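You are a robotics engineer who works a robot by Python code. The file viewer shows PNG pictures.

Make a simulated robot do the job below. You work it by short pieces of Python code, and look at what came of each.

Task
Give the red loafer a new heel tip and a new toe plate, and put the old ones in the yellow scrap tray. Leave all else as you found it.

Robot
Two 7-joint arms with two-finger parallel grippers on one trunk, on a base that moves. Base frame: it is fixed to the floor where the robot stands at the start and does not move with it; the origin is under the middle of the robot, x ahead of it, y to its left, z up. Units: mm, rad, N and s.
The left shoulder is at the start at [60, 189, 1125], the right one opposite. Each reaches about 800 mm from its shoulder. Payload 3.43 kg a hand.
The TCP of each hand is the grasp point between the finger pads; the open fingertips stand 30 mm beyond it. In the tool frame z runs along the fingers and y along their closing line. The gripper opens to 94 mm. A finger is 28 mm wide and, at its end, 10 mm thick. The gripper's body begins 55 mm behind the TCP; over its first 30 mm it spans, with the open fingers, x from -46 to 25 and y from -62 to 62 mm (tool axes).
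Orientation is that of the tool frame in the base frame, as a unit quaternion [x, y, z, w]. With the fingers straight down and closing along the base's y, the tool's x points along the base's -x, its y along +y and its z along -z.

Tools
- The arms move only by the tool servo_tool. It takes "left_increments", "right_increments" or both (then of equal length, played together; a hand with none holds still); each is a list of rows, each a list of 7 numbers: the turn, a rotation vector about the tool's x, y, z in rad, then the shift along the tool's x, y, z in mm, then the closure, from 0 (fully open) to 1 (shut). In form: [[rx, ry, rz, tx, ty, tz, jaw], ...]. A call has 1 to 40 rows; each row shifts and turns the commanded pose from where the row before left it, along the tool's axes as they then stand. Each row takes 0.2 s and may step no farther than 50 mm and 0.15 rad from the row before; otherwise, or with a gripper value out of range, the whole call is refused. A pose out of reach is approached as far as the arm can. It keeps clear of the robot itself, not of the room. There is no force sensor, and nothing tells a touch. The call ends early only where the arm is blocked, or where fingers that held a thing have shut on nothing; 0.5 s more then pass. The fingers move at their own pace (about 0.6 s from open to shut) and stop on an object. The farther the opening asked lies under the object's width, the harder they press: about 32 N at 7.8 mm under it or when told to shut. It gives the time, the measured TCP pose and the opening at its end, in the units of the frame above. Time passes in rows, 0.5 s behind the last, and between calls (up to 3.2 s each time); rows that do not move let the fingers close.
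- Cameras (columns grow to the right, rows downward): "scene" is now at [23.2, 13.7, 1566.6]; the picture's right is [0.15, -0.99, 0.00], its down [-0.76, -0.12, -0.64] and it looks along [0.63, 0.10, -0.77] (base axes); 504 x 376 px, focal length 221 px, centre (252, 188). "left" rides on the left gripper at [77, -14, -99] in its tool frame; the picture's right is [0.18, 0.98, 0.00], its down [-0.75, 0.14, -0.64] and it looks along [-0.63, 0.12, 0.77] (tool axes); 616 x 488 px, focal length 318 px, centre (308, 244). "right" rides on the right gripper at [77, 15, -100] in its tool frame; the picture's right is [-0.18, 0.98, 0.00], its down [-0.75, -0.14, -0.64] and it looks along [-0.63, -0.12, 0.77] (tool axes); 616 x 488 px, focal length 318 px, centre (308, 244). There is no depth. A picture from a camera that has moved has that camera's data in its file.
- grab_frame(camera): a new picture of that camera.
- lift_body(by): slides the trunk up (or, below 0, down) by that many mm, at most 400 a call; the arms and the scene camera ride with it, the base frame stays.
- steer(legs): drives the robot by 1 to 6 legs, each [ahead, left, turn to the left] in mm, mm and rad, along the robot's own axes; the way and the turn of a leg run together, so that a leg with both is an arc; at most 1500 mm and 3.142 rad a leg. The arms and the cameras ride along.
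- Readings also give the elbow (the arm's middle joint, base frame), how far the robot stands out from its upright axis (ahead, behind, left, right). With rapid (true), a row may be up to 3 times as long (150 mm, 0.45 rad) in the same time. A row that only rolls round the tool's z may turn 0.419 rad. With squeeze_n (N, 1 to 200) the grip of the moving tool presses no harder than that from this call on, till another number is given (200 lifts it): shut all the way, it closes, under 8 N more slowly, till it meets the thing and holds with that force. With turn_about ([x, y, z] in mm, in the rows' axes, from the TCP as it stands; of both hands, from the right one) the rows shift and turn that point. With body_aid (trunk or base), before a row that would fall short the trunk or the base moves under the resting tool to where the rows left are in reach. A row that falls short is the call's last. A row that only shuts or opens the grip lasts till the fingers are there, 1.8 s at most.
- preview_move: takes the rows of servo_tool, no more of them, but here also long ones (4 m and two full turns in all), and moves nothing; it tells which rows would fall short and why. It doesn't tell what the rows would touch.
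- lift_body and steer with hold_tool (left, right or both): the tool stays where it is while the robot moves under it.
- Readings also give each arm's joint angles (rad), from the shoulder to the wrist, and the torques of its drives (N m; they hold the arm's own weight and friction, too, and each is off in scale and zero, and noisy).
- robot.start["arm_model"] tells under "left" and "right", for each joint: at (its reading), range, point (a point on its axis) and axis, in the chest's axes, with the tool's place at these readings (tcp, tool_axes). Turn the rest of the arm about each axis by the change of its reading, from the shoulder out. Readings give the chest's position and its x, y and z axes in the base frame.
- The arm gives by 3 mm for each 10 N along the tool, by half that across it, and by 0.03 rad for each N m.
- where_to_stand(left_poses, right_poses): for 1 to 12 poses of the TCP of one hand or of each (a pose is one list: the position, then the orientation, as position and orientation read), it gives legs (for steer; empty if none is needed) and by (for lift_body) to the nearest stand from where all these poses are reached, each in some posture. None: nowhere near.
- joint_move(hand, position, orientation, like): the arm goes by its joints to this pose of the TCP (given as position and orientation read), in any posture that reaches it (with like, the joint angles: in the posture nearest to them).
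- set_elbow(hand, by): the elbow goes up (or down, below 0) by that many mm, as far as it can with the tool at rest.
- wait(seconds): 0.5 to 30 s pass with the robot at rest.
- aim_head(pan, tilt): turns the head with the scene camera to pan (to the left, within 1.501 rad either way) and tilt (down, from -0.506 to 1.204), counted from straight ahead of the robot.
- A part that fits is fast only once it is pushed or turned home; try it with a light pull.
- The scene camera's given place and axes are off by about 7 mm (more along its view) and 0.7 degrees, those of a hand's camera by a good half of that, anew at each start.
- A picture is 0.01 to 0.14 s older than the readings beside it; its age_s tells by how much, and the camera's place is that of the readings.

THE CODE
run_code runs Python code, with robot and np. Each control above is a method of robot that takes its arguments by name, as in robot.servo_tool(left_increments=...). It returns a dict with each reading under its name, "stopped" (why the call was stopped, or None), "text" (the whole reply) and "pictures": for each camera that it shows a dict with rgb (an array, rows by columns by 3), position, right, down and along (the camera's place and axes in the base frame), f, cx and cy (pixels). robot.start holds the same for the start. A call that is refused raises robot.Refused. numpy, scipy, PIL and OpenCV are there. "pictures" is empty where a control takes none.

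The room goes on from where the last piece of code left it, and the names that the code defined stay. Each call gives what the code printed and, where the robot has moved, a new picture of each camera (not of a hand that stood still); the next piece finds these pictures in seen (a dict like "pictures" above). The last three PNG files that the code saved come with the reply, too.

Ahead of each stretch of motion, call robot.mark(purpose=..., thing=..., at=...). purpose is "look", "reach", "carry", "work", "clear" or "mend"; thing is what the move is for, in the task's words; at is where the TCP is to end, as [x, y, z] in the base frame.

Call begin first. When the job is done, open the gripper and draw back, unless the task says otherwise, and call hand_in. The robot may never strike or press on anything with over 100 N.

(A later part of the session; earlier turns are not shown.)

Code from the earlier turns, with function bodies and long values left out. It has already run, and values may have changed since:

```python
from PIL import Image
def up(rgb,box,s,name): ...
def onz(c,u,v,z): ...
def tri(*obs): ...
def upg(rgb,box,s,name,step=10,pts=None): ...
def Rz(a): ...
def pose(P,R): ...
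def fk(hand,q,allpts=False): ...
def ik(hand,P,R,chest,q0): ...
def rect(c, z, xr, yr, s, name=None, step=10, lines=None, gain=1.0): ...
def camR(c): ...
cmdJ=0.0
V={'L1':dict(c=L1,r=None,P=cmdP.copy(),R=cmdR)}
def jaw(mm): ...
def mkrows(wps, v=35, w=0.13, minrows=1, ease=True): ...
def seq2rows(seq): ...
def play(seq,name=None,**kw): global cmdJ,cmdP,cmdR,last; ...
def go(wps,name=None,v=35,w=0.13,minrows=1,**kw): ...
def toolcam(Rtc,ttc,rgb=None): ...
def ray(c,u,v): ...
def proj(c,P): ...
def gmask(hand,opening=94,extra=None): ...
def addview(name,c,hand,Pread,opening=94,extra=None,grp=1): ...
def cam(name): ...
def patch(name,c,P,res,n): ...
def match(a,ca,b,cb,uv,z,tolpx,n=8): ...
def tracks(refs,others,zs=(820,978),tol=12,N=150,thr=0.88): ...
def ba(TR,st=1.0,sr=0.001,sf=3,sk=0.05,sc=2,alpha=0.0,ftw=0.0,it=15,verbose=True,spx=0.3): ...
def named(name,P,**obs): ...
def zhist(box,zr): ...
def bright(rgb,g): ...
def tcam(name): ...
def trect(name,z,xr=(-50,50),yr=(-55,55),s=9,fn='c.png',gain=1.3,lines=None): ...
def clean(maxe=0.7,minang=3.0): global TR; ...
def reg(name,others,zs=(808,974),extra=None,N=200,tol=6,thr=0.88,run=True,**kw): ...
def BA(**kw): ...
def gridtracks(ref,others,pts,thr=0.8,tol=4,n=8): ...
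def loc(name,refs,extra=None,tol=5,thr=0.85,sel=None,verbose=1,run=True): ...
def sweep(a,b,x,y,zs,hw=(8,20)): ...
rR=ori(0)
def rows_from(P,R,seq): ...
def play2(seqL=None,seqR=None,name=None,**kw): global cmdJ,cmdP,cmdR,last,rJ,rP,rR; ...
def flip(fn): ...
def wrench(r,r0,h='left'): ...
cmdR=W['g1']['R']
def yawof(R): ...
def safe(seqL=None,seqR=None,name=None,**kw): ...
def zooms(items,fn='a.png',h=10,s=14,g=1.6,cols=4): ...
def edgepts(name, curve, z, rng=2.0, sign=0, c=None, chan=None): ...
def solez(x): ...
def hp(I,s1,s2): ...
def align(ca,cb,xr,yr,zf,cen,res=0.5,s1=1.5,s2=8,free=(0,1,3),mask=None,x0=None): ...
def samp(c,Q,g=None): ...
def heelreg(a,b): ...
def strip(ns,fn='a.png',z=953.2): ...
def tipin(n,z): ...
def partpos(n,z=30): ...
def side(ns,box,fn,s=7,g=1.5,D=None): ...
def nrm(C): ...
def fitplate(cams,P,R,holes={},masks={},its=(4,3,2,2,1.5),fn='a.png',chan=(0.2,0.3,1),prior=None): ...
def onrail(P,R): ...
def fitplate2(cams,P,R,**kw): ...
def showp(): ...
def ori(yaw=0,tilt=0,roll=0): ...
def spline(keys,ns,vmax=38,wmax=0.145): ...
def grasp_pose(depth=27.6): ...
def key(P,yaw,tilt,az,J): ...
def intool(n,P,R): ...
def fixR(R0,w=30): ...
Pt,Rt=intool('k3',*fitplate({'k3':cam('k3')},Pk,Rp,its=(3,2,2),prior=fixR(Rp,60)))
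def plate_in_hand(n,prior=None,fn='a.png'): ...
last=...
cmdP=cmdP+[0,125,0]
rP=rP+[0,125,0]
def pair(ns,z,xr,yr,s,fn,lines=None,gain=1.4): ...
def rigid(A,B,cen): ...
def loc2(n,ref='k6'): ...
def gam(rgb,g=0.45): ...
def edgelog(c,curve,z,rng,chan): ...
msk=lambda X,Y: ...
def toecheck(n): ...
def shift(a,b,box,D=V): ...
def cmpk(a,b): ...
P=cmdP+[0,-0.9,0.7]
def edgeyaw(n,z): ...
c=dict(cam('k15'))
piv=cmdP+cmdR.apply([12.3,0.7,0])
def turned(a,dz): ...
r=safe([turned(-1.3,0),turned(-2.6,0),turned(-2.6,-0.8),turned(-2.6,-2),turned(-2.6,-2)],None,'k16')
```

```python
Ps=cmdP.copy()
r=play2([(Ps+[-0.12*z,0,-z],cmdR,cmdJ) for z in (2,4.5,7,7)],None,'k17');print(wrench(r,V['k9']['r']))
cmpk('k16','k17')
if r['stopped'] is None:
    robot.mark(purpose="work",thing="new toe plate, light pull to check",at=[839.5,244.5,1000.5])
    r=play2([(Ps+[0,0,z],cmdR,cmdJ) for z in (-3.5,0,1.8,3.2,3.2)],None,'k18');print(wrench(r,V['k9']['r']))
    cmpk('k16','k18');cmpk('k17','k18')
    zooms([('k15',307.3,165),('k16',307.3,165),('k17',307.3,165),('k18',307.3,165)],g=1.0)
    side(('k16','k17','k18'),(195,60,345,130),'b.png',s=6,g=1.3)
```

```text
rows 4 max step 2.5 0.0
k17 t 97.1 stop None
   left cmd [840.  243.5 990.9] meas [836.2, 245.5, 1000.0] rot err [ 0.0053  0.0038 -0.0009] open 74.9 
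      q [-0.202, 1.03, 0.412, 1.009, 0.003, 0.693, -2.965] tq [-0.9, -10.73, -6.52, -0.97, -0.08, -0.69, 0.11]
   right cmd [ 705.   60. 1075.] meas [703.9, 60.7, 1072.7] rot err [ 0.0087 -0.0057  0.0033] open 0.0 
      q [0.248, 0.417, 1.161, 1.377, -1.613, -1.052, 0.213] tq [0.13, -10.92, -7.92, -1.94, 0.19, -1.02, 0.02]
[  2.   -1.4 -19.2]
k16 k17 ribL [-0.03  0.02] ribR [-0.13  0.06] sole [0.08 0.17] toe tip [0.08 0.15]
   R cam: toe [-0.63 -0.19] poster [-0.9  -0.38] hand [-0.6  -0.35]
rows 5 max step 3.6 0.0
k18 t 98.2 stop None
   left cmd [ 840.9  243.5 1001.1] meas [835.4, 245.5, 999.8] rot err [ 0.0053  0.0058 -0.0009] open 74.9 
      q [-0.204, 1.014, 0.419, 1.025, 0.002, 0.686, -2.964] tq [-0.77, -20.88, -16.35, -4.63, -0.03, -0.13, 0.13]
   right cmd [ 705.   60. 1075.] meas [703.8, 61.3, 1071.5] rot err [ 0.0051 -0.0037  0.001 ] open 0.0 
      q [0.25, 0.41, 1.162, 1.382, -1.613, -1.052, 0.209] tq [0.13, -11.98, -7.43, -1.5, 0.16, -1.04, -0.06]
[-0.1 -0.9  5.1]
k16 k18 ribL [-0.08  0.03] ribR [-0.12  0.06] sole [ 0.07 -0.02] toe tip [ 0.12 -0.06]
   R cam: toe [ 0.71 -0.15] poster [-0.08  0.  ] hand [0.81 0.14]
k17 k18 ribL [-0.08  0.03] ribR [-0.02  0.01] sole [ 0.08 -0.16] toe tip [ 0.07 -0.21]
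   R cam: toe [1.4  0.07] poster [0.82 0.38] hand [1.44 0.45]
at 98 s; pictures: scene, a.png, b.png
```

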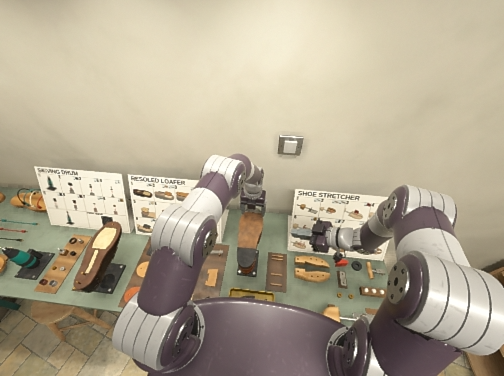

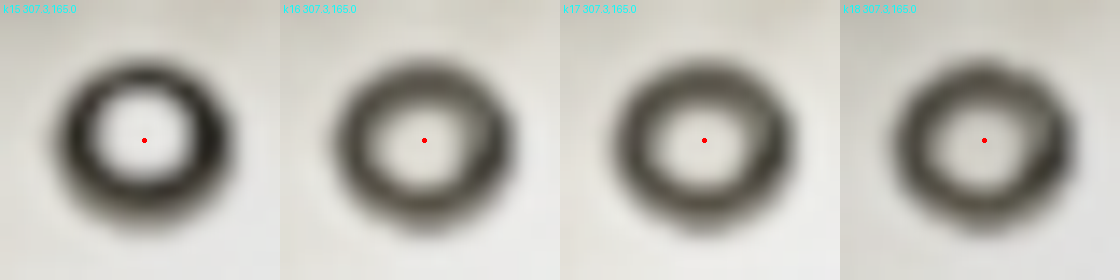

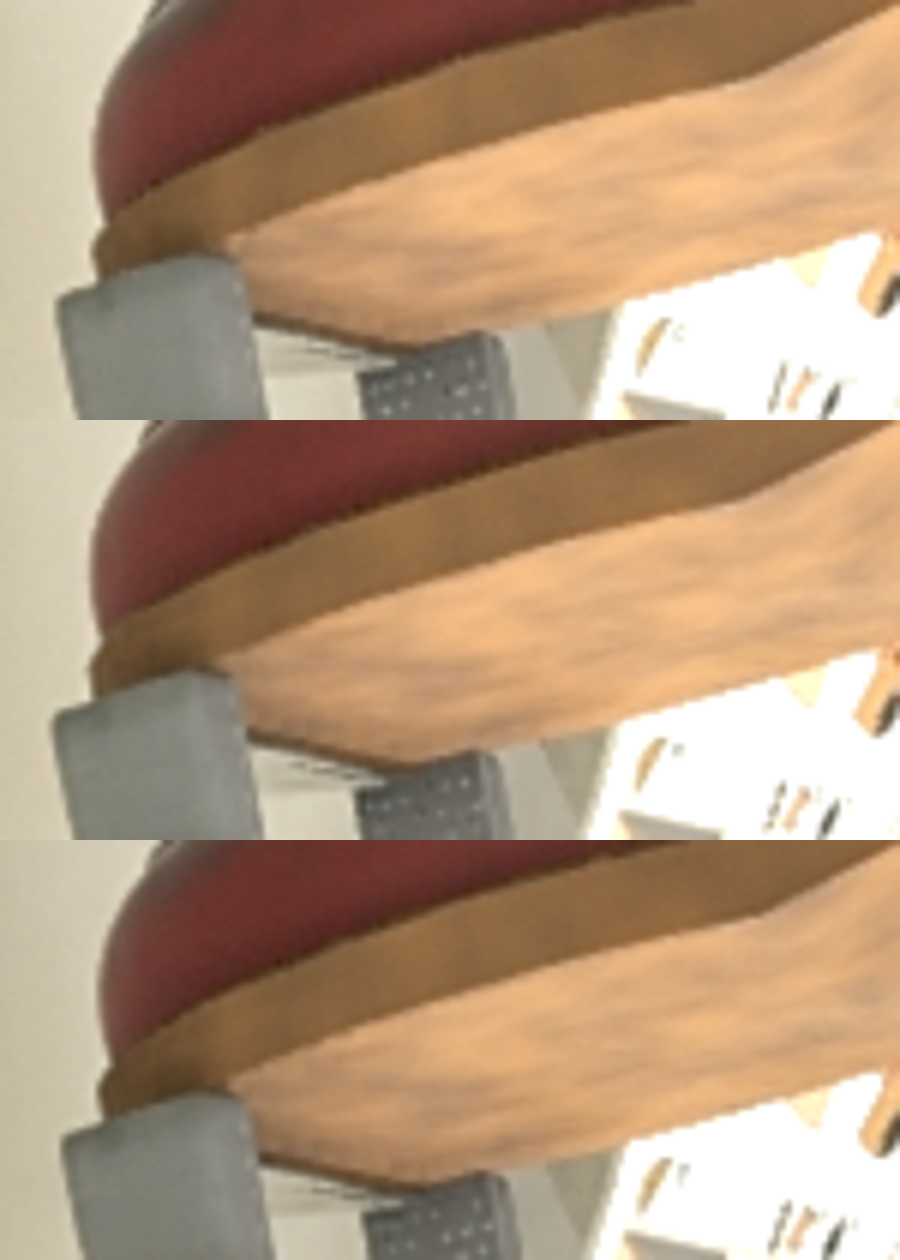

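```python
robot.mark(purpose="clear",thing="new toe plate on the red loafer",at=[812,258,1095])
P=Ps+[0,0,0.6];y0=-180.6
print(yawof(cmdR))
seqL=[(P,cmdR,cmdJ),(P,cmdR,cmdJ),(P,cmdR,jaw(80)),(P,cmdR,jaw(90)),(P+[0,0,1],cmdR,0.0)]+spline([(*(P+[0,0,1]),y0,0,0),(*(P+[0,0,24]),-180,0,0),(812,258,1095,-174,0,0)],[2,4])
seqR=[(rP,rR,1.0)]*5+[(rP,rR,0.6),(rP,rR,0.3),(rP,rR,0.0)]
r=safe(seqL,seqR,'z1')
loc('z1',None,tol=7)
rect(cam('z1'),971.5,(580,885),(185,305),4.5,'a.png',20,gain=1.3)
Image.fromarray(V['z1']['c']['rgb']).crop((160,0,480,310)).resize((1280,1240),Image.BICUBIC).save('b.png')
side(('z1',),(195,0,545,140),'c.png',s=4,g=1.3)
```

```text
178.7899282780136
rows 11 max step 24.6 0.033
rows 11 max step 0.0 0.0
rows 11 max step 24.6 0.033
rows 11 max step 0.0 0.0
z1 t 101.3 stop None
   left cmd [ 812.  258. 1095.] meas [807.4, 258.1, 1096.6] rot err [ 0.0021 -0.0019 -0.0027] open 94.0 
      q [-0.188, 0.674, 0.464, 1.274, -0.003, 0.726, -2.848] tq [-0.3, -16.03, -14.22, -3.65, -0.05, -0.11, 0.03]
   right cmd [ 705.   60. 1075.] meas [703.7, 61.5, 1071.6] rot err [ 0.0069 -0.0002  0.0032] open 93.7 
      q [0.248, 0.415, 1.159, 1.379, -1.614, -1.054, 0.218] tq [0.02, -11.8, -7.68, -1.71, 0.22, -1.02, 0.05]
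matched 23
kept 318 of 318
z1 P [ 810.54  257.91 1096.92] -Pc [ 0.3 -1.   0.2] -Pr [-0.1  0.5  0.2] -cmd [-1.5 -0.1  1.9] ypr [-174.07   -0.09    0.14]
at 101 s; pictures: scene, right, left, a.png, b.png, c.png
```

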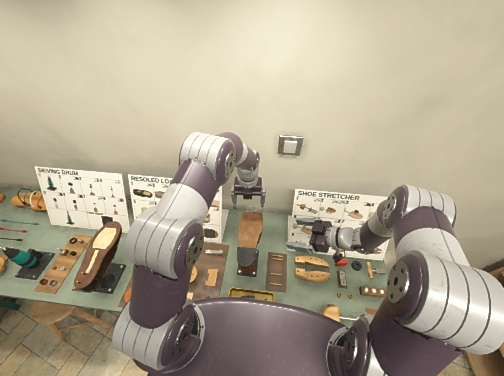

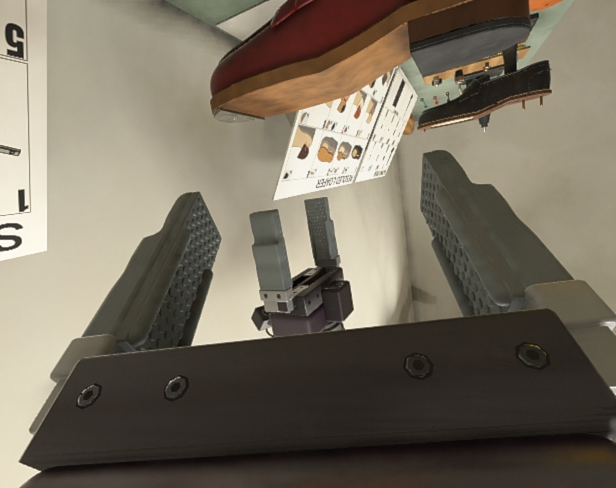

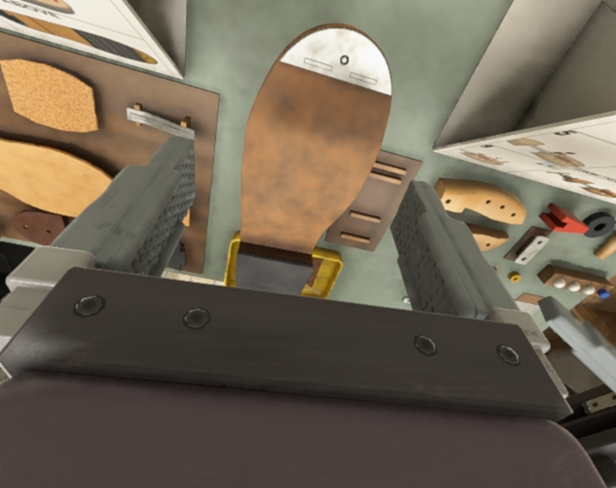

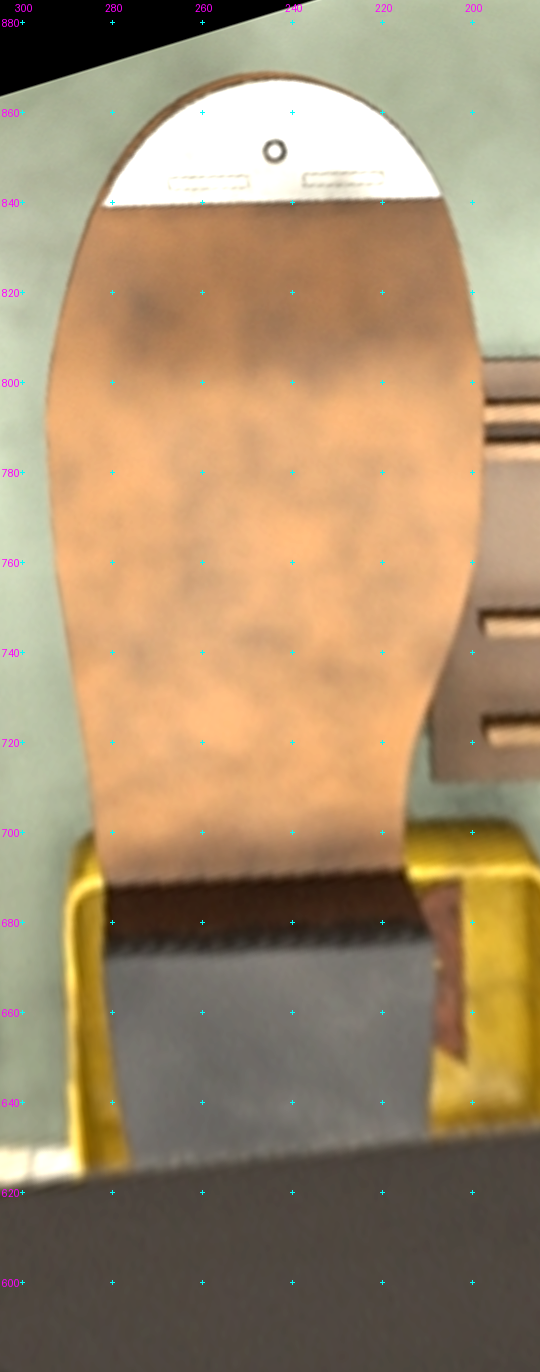

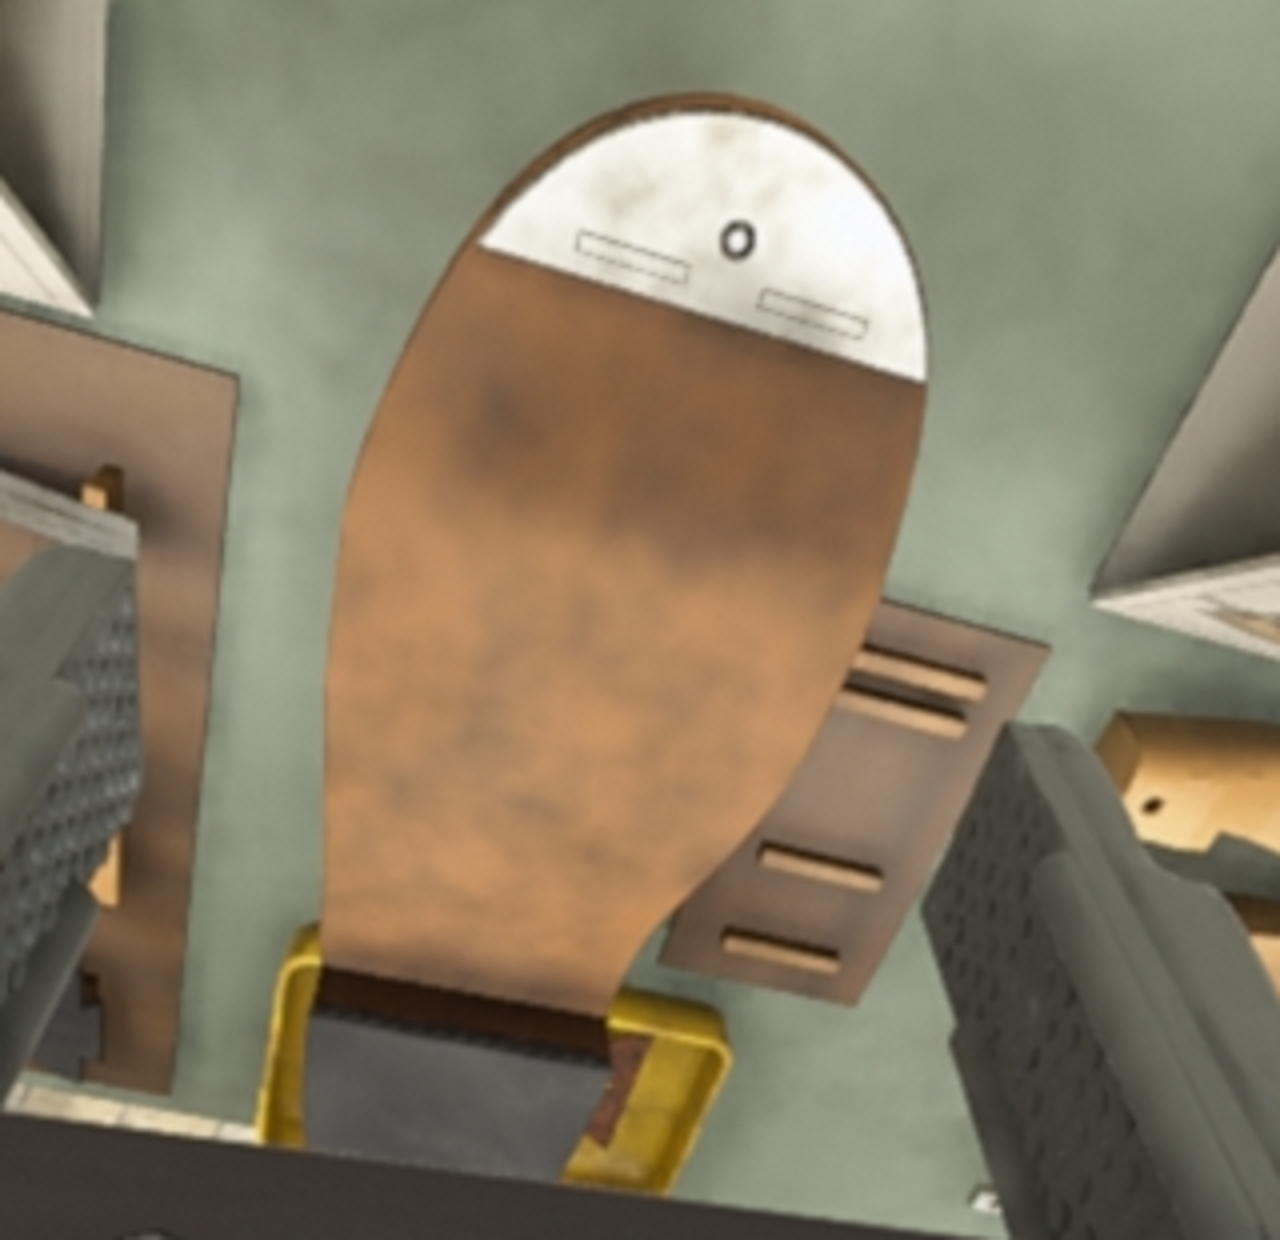

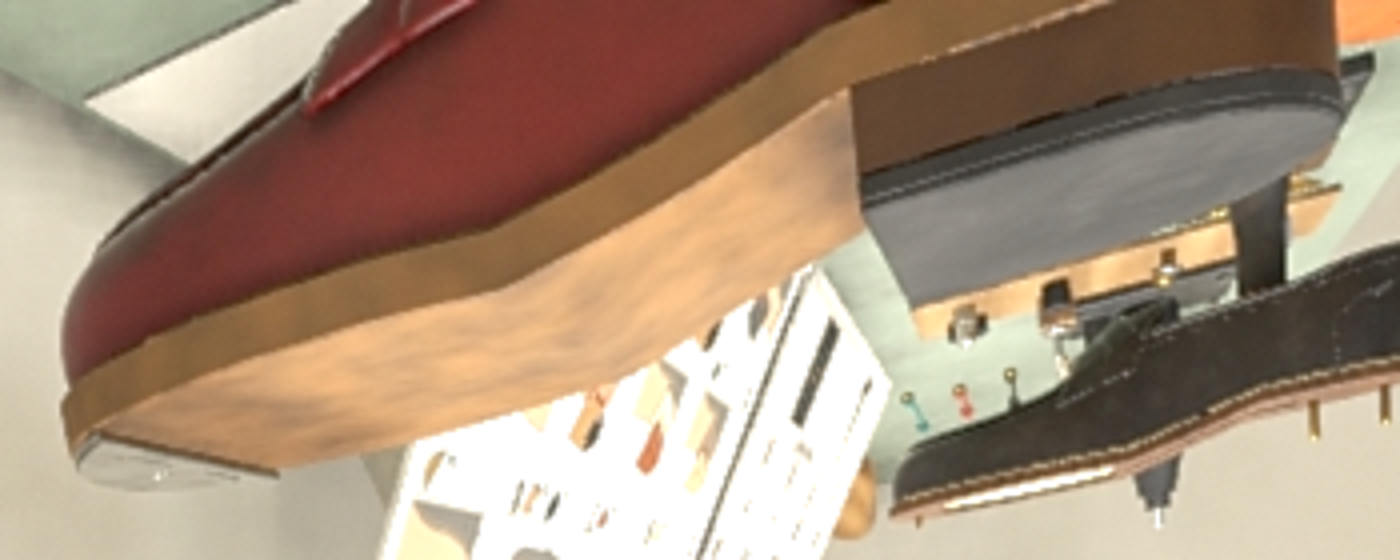

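Request:
hand_in()

```text
Handed in.
```

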